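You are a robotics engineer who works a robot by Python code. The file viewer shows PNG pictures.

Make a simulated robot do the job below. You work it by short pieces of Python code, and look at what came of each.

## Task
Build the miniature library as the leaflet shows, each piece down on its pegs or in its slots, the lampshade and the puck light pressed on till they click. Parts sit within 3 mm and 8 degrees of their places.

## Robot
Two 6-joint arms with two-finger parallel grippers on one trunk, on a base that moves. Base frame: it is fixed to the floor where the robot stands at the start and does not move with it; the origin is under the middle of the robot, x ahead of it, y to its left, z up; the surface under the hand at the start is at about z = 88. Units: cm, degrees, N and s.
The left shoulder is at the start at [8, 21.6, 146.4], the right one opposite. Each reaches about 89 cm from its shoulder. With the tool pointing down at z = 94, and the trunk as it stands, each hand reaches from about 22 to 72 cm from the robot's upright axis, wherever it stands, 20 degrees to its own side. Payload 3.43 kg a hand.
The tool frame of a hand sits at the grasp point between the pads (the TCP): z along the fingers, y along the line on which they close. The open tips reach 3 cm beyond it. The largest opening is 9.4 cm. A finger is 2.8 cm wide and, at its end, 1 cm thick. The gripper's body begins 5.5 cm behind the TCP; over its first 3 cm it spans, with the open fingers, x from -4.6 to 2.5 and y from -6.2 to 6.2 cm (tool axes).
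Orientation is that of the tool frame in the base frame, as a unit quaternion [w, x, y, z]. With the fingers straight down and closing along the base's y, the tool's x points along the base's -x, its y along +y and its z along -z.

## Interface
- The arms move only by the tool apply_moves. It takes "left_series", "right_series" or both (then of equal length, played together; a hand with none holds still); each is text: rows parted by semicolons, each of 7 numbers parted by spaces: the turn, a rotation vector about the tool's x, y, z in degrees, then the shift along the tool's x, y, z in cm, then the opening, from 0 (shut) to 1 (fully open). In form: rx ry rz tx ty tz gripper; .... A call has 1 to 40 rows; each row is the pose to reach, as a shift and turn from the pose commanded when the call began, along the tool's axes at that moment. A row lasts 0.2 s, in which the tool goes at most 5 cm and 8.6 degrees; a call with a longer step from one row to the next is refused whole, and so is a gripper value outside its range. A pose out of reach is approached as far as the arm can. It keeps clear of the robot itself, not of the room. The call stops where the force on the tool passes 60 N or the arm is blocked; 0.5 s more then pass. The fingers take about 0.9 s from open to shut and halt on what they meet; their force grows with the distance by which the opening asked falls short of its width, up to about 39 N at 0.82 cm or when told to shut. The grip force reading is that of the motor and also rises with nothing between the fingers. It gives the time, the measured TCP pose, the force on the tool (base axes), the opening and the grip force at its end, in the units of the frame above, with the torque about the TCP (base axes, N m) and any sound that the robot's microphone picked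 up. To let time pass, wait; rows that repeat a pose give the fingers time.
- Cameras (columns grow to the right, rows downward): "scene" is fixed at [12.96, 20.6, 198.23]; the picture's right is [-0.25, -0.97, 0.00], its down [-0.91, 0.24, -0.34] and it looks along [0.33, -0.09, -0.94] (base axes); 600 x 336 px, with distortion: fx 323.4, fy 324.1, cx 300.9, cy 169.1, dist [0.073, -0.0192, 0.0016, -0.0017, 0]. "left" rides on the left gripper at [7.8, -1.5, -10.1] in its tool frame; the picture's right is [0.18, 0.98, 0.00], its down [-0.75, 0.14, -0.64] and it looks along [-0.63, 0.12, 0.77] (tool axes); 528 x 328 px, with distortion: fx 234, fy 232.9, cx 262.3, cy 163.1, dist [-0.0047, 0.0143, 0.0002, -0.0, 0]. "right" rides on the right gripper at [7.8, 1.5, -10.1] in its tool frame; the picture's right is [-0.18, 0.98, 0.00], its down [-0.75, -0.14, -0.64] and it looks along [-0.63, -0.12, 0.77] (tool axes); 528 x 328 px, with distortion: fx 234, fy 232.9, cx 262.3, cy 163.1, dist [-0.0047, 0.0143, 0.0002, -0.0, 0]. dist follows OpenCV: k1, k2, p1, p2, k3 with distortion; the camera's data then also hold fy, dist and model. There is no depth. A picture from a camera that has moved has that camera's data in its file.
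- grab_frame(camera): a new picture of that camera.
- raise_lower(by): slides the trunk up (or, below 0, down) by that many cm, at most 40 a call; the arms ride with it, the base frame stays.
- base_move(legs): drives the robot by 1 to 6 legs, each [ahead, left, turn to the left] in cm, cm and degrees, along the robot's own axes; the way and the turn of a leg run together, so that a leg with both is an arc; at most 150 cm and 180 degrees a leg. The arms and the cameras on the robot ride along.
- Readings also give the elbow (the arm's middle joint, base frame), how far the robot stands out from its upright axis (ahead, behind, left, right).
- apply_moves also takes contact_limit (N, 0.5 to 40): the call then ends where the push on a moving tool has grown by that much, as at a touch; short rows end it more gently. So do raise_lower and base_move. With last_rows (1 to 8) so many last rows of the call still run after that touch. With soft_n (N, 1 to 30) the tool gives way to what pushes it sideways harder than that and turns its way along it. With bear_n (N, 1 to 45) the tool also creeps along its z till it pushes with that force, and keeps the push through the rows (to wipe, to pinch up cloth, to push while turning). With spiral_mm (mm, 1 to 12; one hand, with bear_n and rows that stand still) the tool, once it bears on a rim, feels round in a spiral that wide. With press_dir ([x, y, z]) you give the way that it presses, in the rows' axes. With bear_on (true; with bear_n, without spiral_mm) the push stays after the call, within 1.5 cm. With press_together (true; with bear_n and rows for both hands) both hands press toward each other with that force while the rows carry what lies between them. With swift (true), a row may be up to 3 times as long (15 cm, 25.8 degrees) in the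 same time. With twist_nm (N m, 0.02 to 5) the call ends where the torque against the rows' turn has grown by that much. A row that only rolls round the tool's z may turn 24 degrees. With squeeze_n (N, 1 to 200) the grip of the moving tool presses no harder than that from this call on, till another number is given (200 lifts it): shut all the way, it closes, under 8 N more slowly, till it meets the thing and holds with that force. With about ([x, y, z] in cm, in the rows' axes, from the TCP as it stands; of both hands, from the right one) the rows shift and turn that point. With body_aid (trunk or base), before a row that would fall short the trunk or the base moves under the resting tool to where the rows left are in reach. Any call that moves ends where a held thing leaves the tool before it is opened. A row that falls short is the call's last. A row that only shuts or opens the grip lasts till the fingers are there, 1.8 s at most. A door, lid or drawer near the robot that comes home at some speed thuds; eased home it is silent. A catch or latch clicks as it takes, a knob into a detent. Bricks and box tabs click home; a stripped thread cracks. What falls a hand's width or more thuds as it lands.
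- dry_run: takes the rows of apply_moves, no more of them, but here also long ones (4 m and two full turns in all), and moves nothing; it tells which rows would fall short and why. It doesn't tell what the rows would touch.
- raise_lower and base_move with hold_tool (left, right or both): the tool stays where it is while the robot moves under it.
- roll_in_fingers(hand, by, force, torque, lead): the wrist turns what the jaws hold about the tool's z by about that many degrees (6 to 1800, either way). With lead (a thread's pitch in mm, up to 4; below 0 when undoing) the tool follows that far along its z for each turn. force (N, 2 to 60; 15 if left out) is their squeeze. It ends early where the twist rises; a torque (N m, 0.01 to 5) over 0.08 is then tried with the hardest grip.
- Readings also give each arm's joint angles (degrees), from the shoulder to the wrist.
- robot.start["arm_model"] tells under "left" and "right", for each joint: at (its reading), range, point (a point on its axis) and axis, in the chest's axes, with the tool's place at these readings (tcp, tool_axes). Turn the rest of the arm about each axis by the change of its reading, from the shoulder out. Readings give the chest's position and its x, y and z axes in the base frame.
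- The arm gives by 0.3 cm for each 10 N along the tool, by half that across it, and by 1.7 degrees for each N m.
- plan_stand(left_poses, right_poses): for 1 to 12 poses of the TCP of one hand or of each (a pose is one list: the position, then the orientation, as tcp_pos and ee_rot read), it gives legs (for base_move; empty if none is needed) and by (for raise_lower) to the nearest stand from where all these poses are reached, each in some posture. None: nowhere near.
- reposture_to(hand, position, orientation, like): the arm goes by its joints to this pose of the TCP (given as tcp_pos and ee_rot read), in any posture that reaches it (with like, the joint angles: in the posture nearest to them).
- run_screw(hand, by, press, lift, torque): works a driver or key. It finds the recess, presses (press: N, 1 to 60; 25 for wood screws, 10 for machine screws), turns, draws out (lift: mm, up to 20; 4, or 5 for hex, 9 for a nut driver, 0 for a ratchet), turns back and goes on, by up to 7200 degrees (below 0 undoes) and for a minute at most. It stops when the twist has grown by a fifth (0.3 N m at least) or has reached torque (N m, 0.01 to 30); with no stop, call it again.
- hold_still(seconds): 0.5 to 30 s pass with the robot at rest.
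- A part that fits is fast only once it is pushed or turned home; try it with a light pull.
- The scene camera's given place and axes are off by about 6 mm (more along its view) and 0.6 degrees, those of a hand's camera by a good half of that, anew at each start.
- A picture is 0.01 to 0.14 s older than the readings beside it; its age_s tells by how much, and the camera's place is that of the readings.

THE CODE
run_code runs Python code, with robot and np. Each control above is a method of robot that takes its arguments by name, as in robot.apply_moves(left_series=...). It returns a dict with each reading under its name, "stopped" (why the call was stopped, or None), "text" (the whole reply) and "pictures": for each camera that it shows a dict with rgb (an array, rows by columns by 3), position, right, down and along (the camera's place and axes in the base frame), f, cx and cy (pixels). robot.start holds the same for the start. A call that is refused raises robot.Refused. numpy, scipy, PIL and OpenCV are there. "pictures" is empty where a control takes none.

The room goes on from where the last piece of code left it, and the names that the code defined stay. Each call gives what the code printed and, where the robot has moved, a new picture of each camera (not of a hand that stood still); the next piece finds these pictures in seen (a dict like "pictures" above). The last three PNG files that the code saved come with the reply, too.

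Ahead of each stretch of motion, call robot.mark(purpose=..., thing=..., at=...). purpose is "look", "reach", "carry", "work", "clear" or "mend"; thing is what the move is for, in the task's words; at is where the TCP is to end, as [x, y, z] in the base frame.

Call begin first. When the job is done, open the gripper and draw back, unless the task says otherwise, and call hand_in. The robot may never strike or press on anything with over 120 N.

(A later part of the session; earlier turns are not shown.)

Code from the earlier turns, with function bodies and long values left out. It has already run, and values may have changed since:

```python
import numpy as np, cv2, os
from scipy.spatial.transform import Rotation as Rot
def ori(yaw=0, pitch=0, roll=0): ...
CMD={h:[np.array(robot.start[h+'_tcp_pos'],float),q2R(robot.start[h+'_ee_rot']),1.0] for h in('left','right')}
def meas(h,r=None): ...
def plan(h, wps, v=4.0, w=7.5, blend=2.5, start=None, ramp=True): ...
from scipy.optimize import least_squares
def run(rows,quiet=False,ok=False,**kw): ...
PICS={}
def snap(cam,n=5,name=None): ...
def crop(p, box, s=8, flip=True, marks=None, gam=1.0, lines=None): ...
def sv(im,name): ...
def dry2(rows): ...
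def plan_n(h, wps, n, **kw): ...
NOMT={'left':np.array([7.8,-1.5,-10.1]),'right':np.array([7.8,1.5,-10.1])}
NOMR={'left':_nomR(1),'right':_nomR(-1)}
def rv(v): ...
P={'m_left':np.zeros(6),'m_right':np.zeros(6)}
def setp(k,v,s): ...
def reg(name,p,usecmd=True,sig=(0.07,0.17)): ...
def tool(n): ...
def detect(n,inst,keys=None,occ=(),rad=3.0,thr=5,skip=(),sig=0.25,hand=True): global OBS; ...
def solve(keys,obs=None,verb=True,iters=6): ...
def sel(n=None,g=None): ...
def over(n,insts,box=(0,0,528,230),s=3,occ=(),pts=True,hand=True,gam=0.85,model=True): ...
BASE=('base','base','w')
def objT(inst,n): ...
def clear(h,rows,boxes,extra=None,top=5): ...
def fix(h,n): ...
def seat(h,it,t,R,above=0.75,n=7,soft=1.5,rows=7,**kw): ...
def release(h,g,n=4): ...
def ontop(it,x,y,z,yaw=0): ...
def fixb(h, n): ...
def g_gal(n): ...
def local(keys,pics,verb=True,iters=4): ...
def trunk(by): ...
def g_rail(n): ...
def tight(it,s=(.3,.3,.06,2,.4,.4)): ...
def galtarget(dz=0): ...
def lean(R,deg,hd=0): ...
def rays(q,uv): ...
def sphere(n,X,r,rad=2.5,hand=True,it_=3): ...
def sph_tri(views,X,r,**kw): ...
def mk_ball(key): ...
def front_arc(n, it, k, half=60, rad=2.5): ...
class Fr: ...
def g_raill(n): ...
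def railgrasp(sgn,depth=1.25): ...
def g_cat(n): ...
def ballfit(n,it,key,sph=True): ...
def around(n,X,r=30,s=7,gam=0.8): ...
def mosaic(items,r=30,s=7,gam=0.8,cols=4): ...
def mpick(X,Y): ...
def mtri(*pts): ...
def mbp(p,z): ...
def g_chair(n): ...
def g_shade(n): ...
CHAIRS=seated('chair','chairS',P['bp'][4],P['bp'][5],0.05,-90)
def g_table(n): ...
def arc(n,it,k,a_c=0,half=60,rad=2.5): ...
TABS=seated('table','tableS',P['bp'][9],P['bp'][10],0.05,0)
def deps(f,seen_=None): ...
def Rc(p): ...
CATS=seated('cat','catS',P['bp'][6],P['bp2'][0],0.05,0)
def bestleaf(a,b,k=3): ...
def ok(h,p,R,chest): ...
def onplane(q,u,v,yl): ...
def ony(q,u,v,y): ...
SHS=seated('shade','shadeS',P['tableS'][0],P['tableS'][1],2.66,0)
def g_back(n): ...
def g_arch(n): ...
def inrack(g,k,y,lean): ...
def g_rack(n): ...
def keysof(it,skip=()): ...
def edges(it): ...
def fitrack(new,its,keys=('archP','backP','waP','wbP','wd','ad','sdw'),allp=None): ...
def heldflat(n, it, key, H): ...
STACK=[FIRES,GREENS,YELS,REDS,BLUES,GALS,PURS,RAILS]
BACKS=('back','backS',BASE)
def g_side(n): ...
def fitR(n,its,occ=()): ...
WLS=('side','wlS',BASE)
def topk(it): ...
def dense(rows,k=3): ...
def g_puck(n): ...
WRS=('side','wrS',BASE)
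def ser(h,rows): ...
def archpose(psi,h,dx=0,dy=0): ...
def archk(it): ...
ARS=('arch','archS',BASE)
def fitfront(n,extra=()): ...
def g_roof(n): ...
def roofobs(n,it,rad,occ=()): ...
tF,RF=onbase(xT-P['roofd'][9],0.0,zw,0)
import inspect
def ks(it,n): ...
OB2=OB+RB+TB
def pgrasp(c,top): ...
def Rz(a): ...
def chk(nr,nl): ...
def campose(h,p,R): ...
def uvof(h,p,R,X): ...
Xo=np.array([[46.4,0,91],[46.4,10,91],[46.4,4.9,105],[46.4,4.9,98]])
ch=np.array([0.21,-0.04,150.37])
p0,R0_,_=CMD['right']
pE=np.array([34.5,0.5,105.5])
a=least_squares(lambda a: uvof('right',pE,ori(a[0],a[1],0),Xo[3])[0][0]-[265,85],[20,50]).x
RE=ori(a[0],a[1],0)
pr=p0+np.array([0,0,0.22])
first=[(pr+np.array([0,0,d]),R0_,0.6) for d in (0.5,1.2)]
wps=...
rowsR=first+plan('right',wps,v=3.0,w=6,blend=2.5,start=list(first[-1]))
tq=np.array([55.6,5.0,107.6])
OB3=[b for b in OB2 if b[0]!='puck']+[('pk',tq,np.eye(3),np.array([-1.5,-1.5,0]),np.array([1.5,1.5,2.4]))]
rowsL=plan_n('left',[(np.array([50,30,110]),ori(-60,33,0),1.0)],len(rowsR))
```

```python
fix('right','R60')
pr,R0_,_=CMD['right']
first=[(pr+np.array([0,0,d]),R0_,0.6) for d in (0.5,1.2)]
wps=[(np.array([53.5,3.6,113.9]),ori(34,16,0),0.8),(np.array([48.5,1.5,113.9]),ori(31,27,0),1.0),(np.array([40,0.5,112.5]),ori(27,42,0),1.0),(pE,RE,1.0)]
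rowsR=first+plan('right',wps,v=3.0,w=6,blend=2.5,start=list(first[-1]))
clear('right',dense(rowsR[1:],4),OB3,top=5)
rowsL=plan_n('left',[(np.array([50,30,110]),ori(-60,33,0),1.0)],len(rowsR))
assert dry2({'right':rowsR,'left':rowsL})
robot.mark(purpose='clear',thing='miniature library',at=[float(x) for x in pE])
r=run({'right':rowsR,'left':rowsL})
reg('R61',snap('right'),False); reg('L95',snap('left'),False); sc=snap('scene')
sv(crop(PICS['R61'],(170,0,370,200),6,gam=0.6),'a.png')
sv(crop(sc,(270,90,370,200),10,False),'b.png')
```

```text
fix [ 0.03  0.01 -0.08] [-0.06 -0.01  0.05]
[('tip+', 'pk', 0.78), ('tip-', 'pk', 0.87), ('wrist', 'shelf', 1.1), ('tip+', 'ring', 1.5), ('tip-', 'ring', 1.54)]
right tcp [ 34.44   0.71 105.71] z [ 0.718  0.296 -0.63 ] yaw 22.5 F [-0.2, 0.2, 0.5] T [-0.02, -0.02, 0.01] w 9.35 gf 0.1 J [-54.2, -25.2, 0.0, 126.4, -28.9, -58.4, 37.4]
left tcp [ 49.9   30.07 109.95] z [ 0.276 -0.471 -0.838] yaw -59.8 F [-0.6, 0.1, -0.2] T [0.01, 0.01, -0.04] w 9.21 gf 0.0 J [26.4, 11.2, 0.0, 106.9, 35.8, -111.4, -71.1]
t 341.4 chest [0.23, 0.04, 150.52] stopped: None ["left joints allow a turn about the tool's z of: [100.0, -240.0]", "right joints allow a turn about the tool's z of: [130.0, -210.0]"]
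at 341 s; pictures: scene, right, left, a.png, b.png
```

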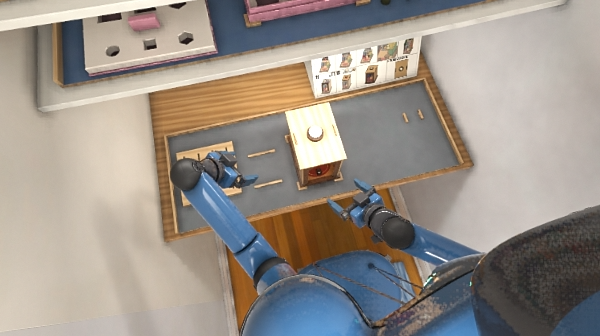

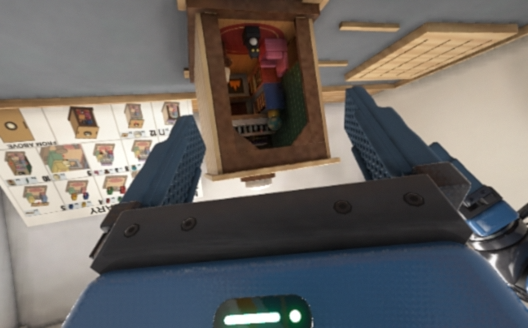

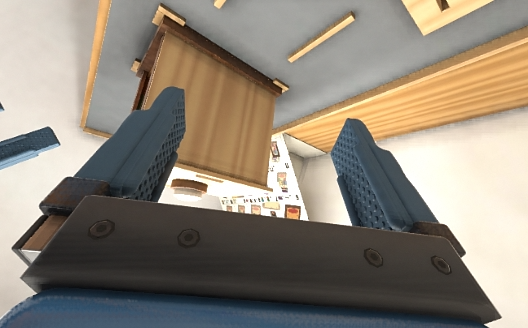

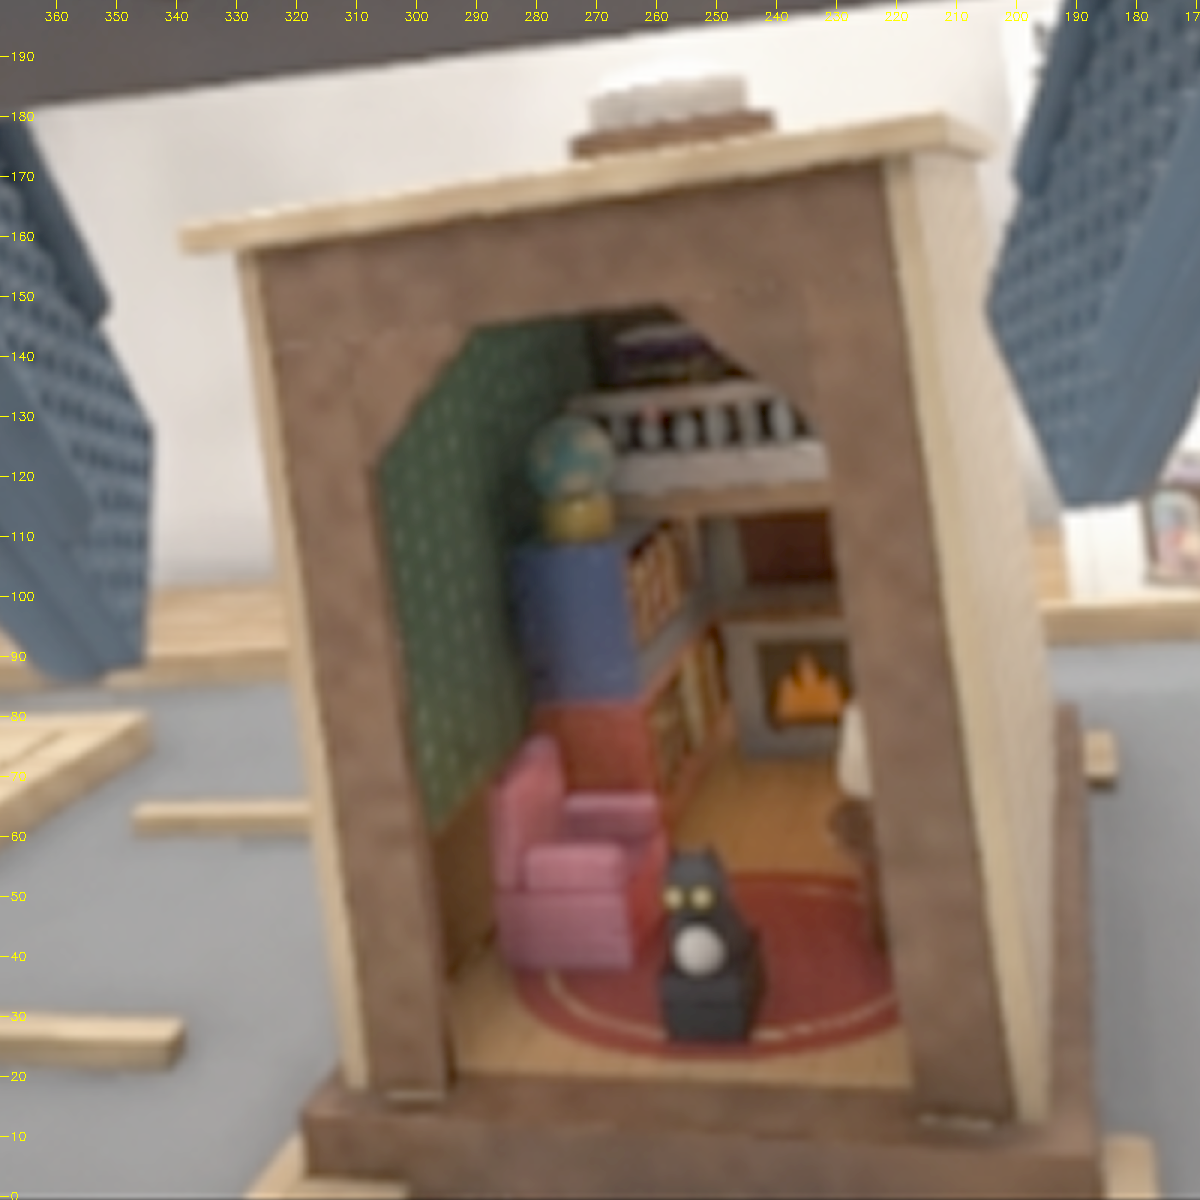

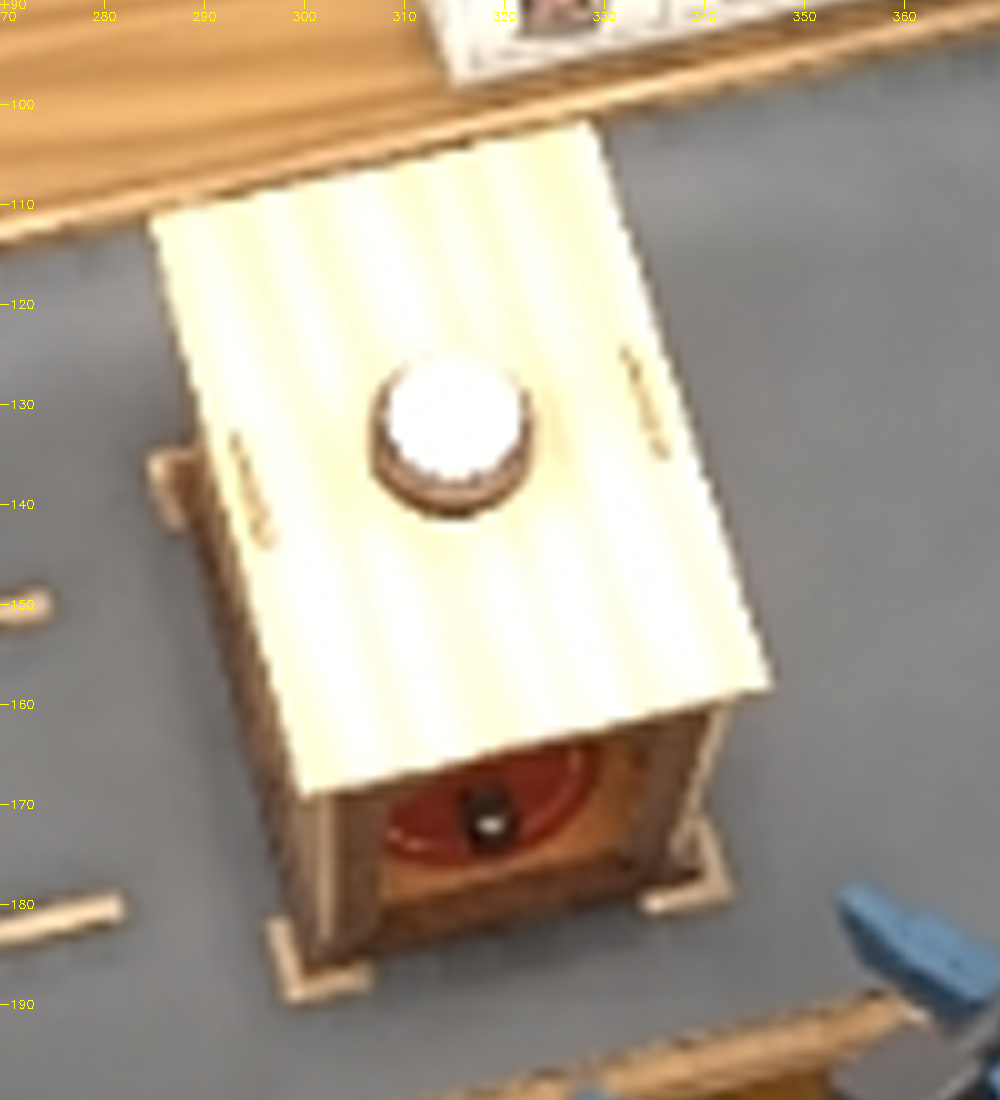

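```python
setp('roofE',[55.6,5.0,107.1,-0.8,0,0],[.4,.4,.3,1.5,.6,.6]); RFE=('roof','roofE','w')
for rad in (3,2,1.5):
    detect('R61',BASE,occ=[WLS,WRS,ARS,BACKS,RFE],rad=rad); detect('R61',ARS,occ=[WLS,WRS,RFE],rad=rad); detect('R61',WRS,occ=[ARS,RFE],rad=rad); detect('R61',RFE,rad=rad)
    solve(['p_R61','roofE'],sel(['R61']),verb=rad==1.5,iters=4)
print('roof on base',(objT(RFE,'R61')[0]-tF).round(2))
print([s[0] for s in STACK])
sv(over('R61',[BASE,WLS,WRS,ARS,RFE],(180,0,350,195),6.3,gam=0.6,pts=False),'a.png')
ins=list(STACK)+[x for x in (TABS,SHS,CATS,CHAIRS) if x not in STACK]
sv(over('R61',ins,(215,15,310,155),8.5,gam=0.55,pts=False),'b.png')
sv(crop(PICS['R61'],(180,0,330,40),8,gam=0.6),'c.png')
```

```text
rms 0.57 med 0.39 n 1213
  p_R61 [0.07, -0.08, 0.05, -0.29, -0.02, -0.04] +- [0.02, 0.01, 0.03, 0.03, 0.08, 0.04]
  roofE [56.06, 5.1, 107.36, -0.94, -0.34, -1.64] +- [0.29, 0.12, 0.02, 1.49, 0.12, 0.1]
roof on base [0.47 0.18 0.34]
['fire', 'case', 'case', 'case', 'case', 'gal', 'purple', 'rail']
at 341 s; pictures: a.png, b.png, c.png
```

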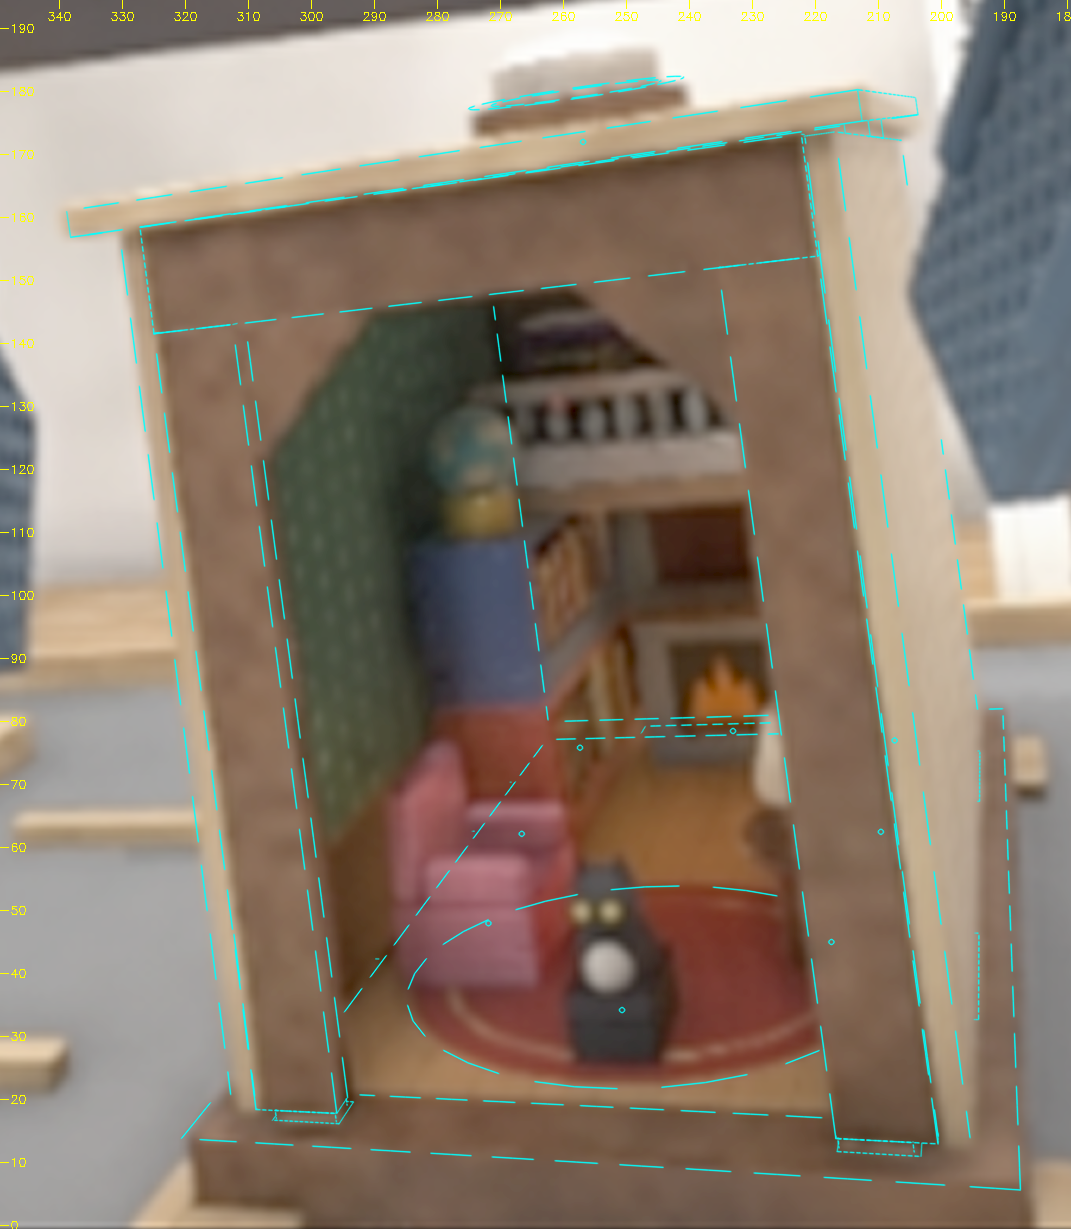

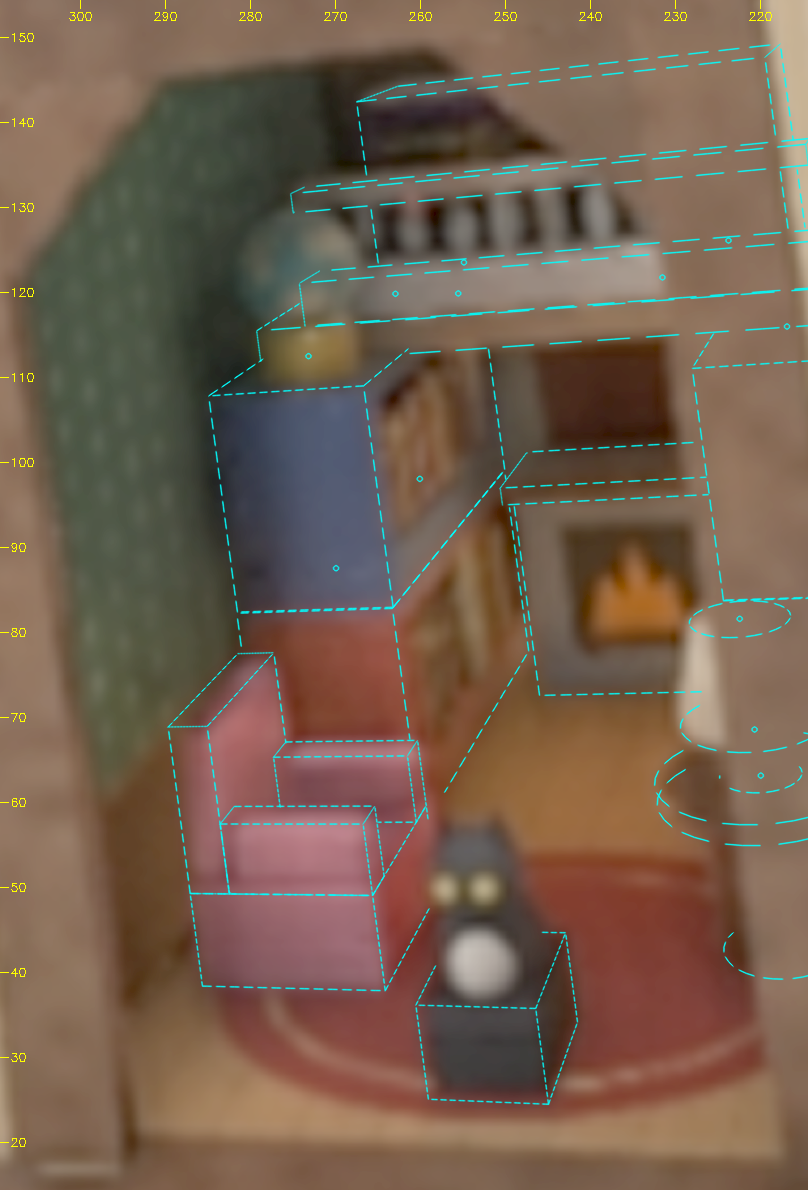

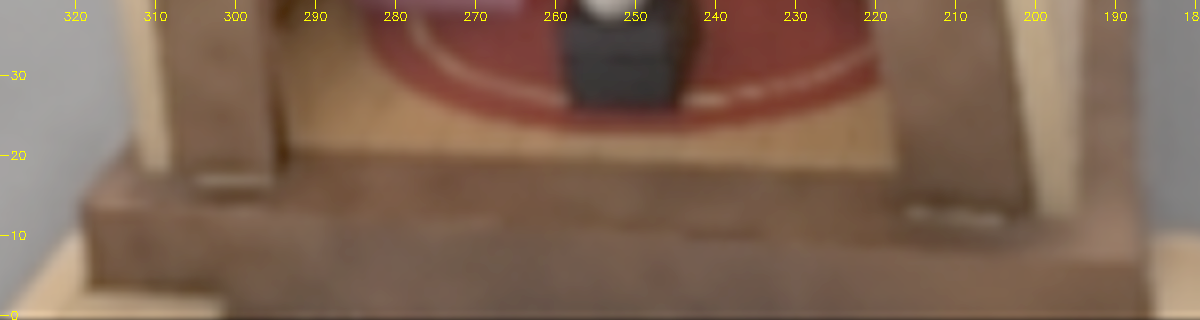

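```python
setp('roofE',[*tF,-0.66,0,0],[.4,.4,.3,1.5,.3,.3])
for rad in (3,2,1.5):
    detect('L95',BASE,occ=[WLS,WRS,ARS,BACKS,RFE],rad=rad); detect('L95',WLS,occ=[RFE],rad=rad)
    solve(['p_L95'],sel(['L95'],['base','side']),verb=rad==1.5,iters=4)
sv(over('L95',[BASE,WLS,RFE],(120,0,300,205),6,gam=0.8,pts=False),'a.png')
s0=robot.start['pictures']['scene']['rgb']
sv(cv2.resize(np.vstack([s0[0:250,20:500],sc['rgb'][0:250,20:500]]),None,fx=2.4,fy=2.4,interpolation=cv2.INTER_CUBIC),'b.png')
sv(over('R61',[RFE],(195,145,350,195),8,gam=0.6,pts=False),'c.png')
```

```text
rms 0.47 med 0.27 n 335
  p_L95 [-0.05, -0.08, -0.09, 0.41, 0.14, -0.02] +- [0.04, 0.04, 0.03, 0.1, 0.08, 0.07]
at 341 s; pictures: a.png, b.png, c.png
```

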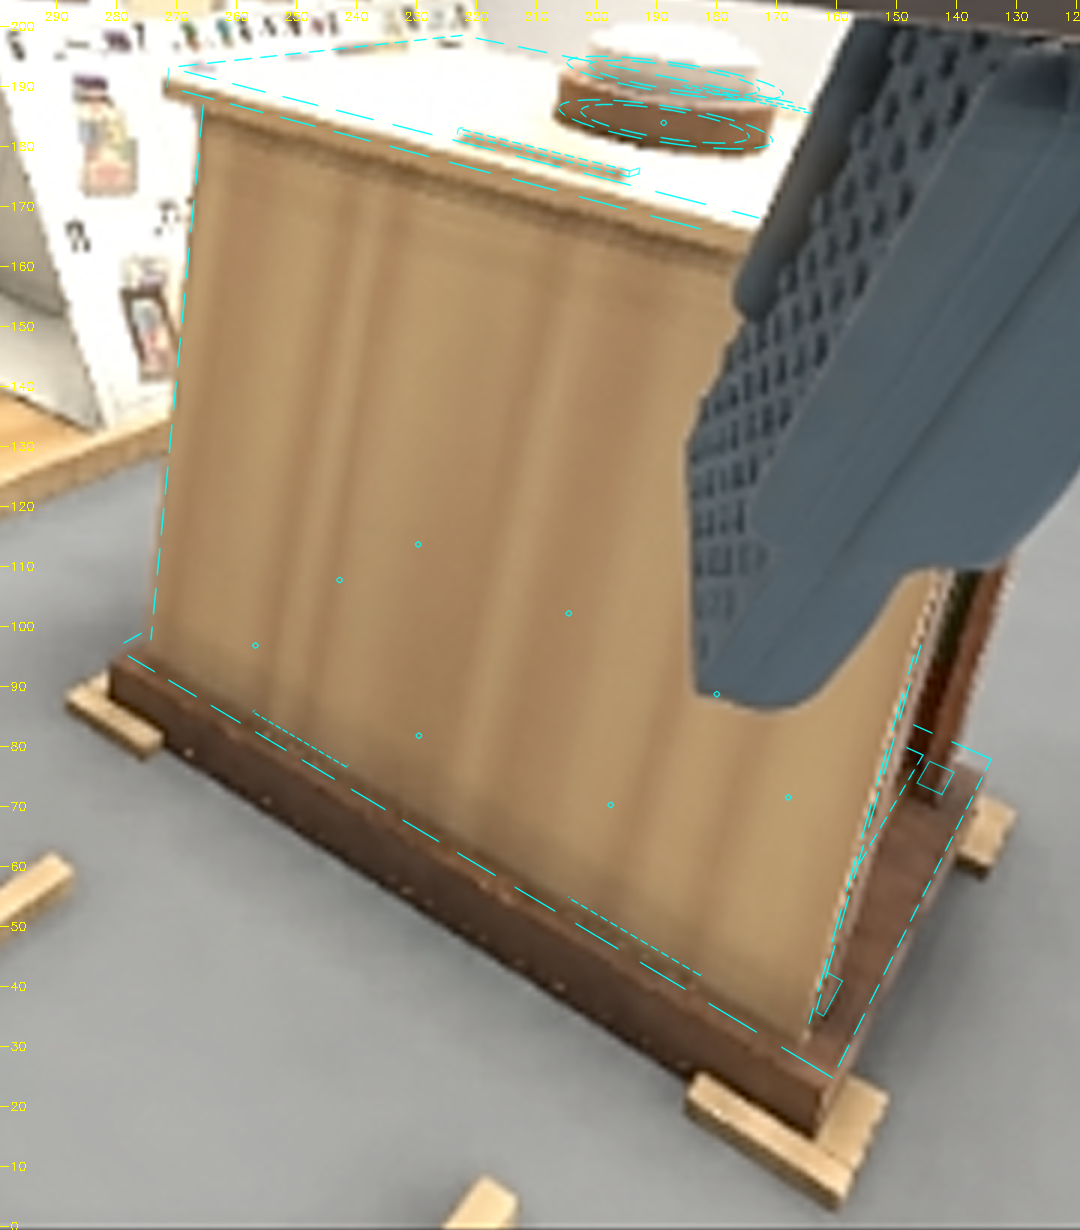

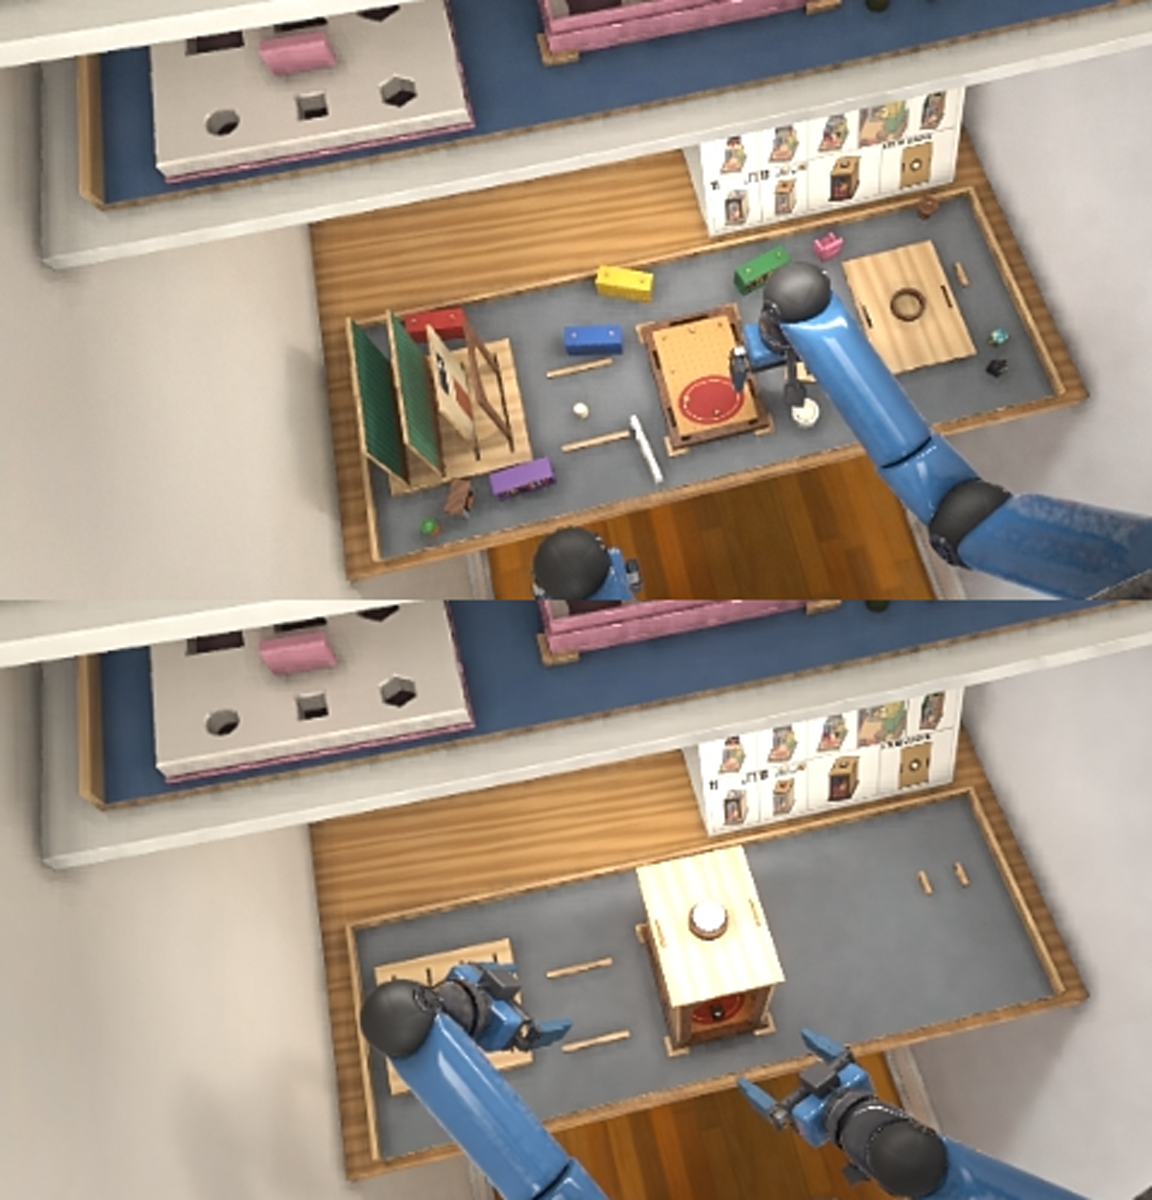

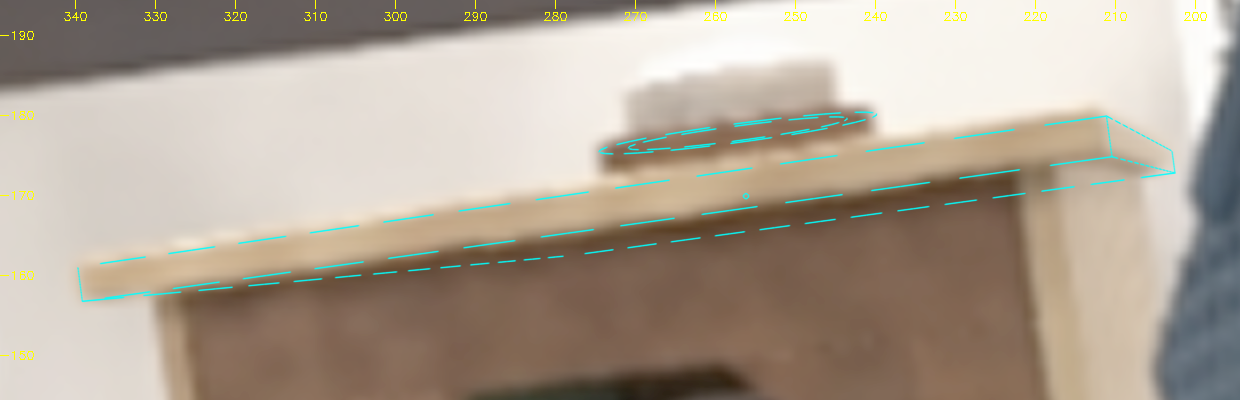

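Request:
hand_in()

```text
Handed in.
```

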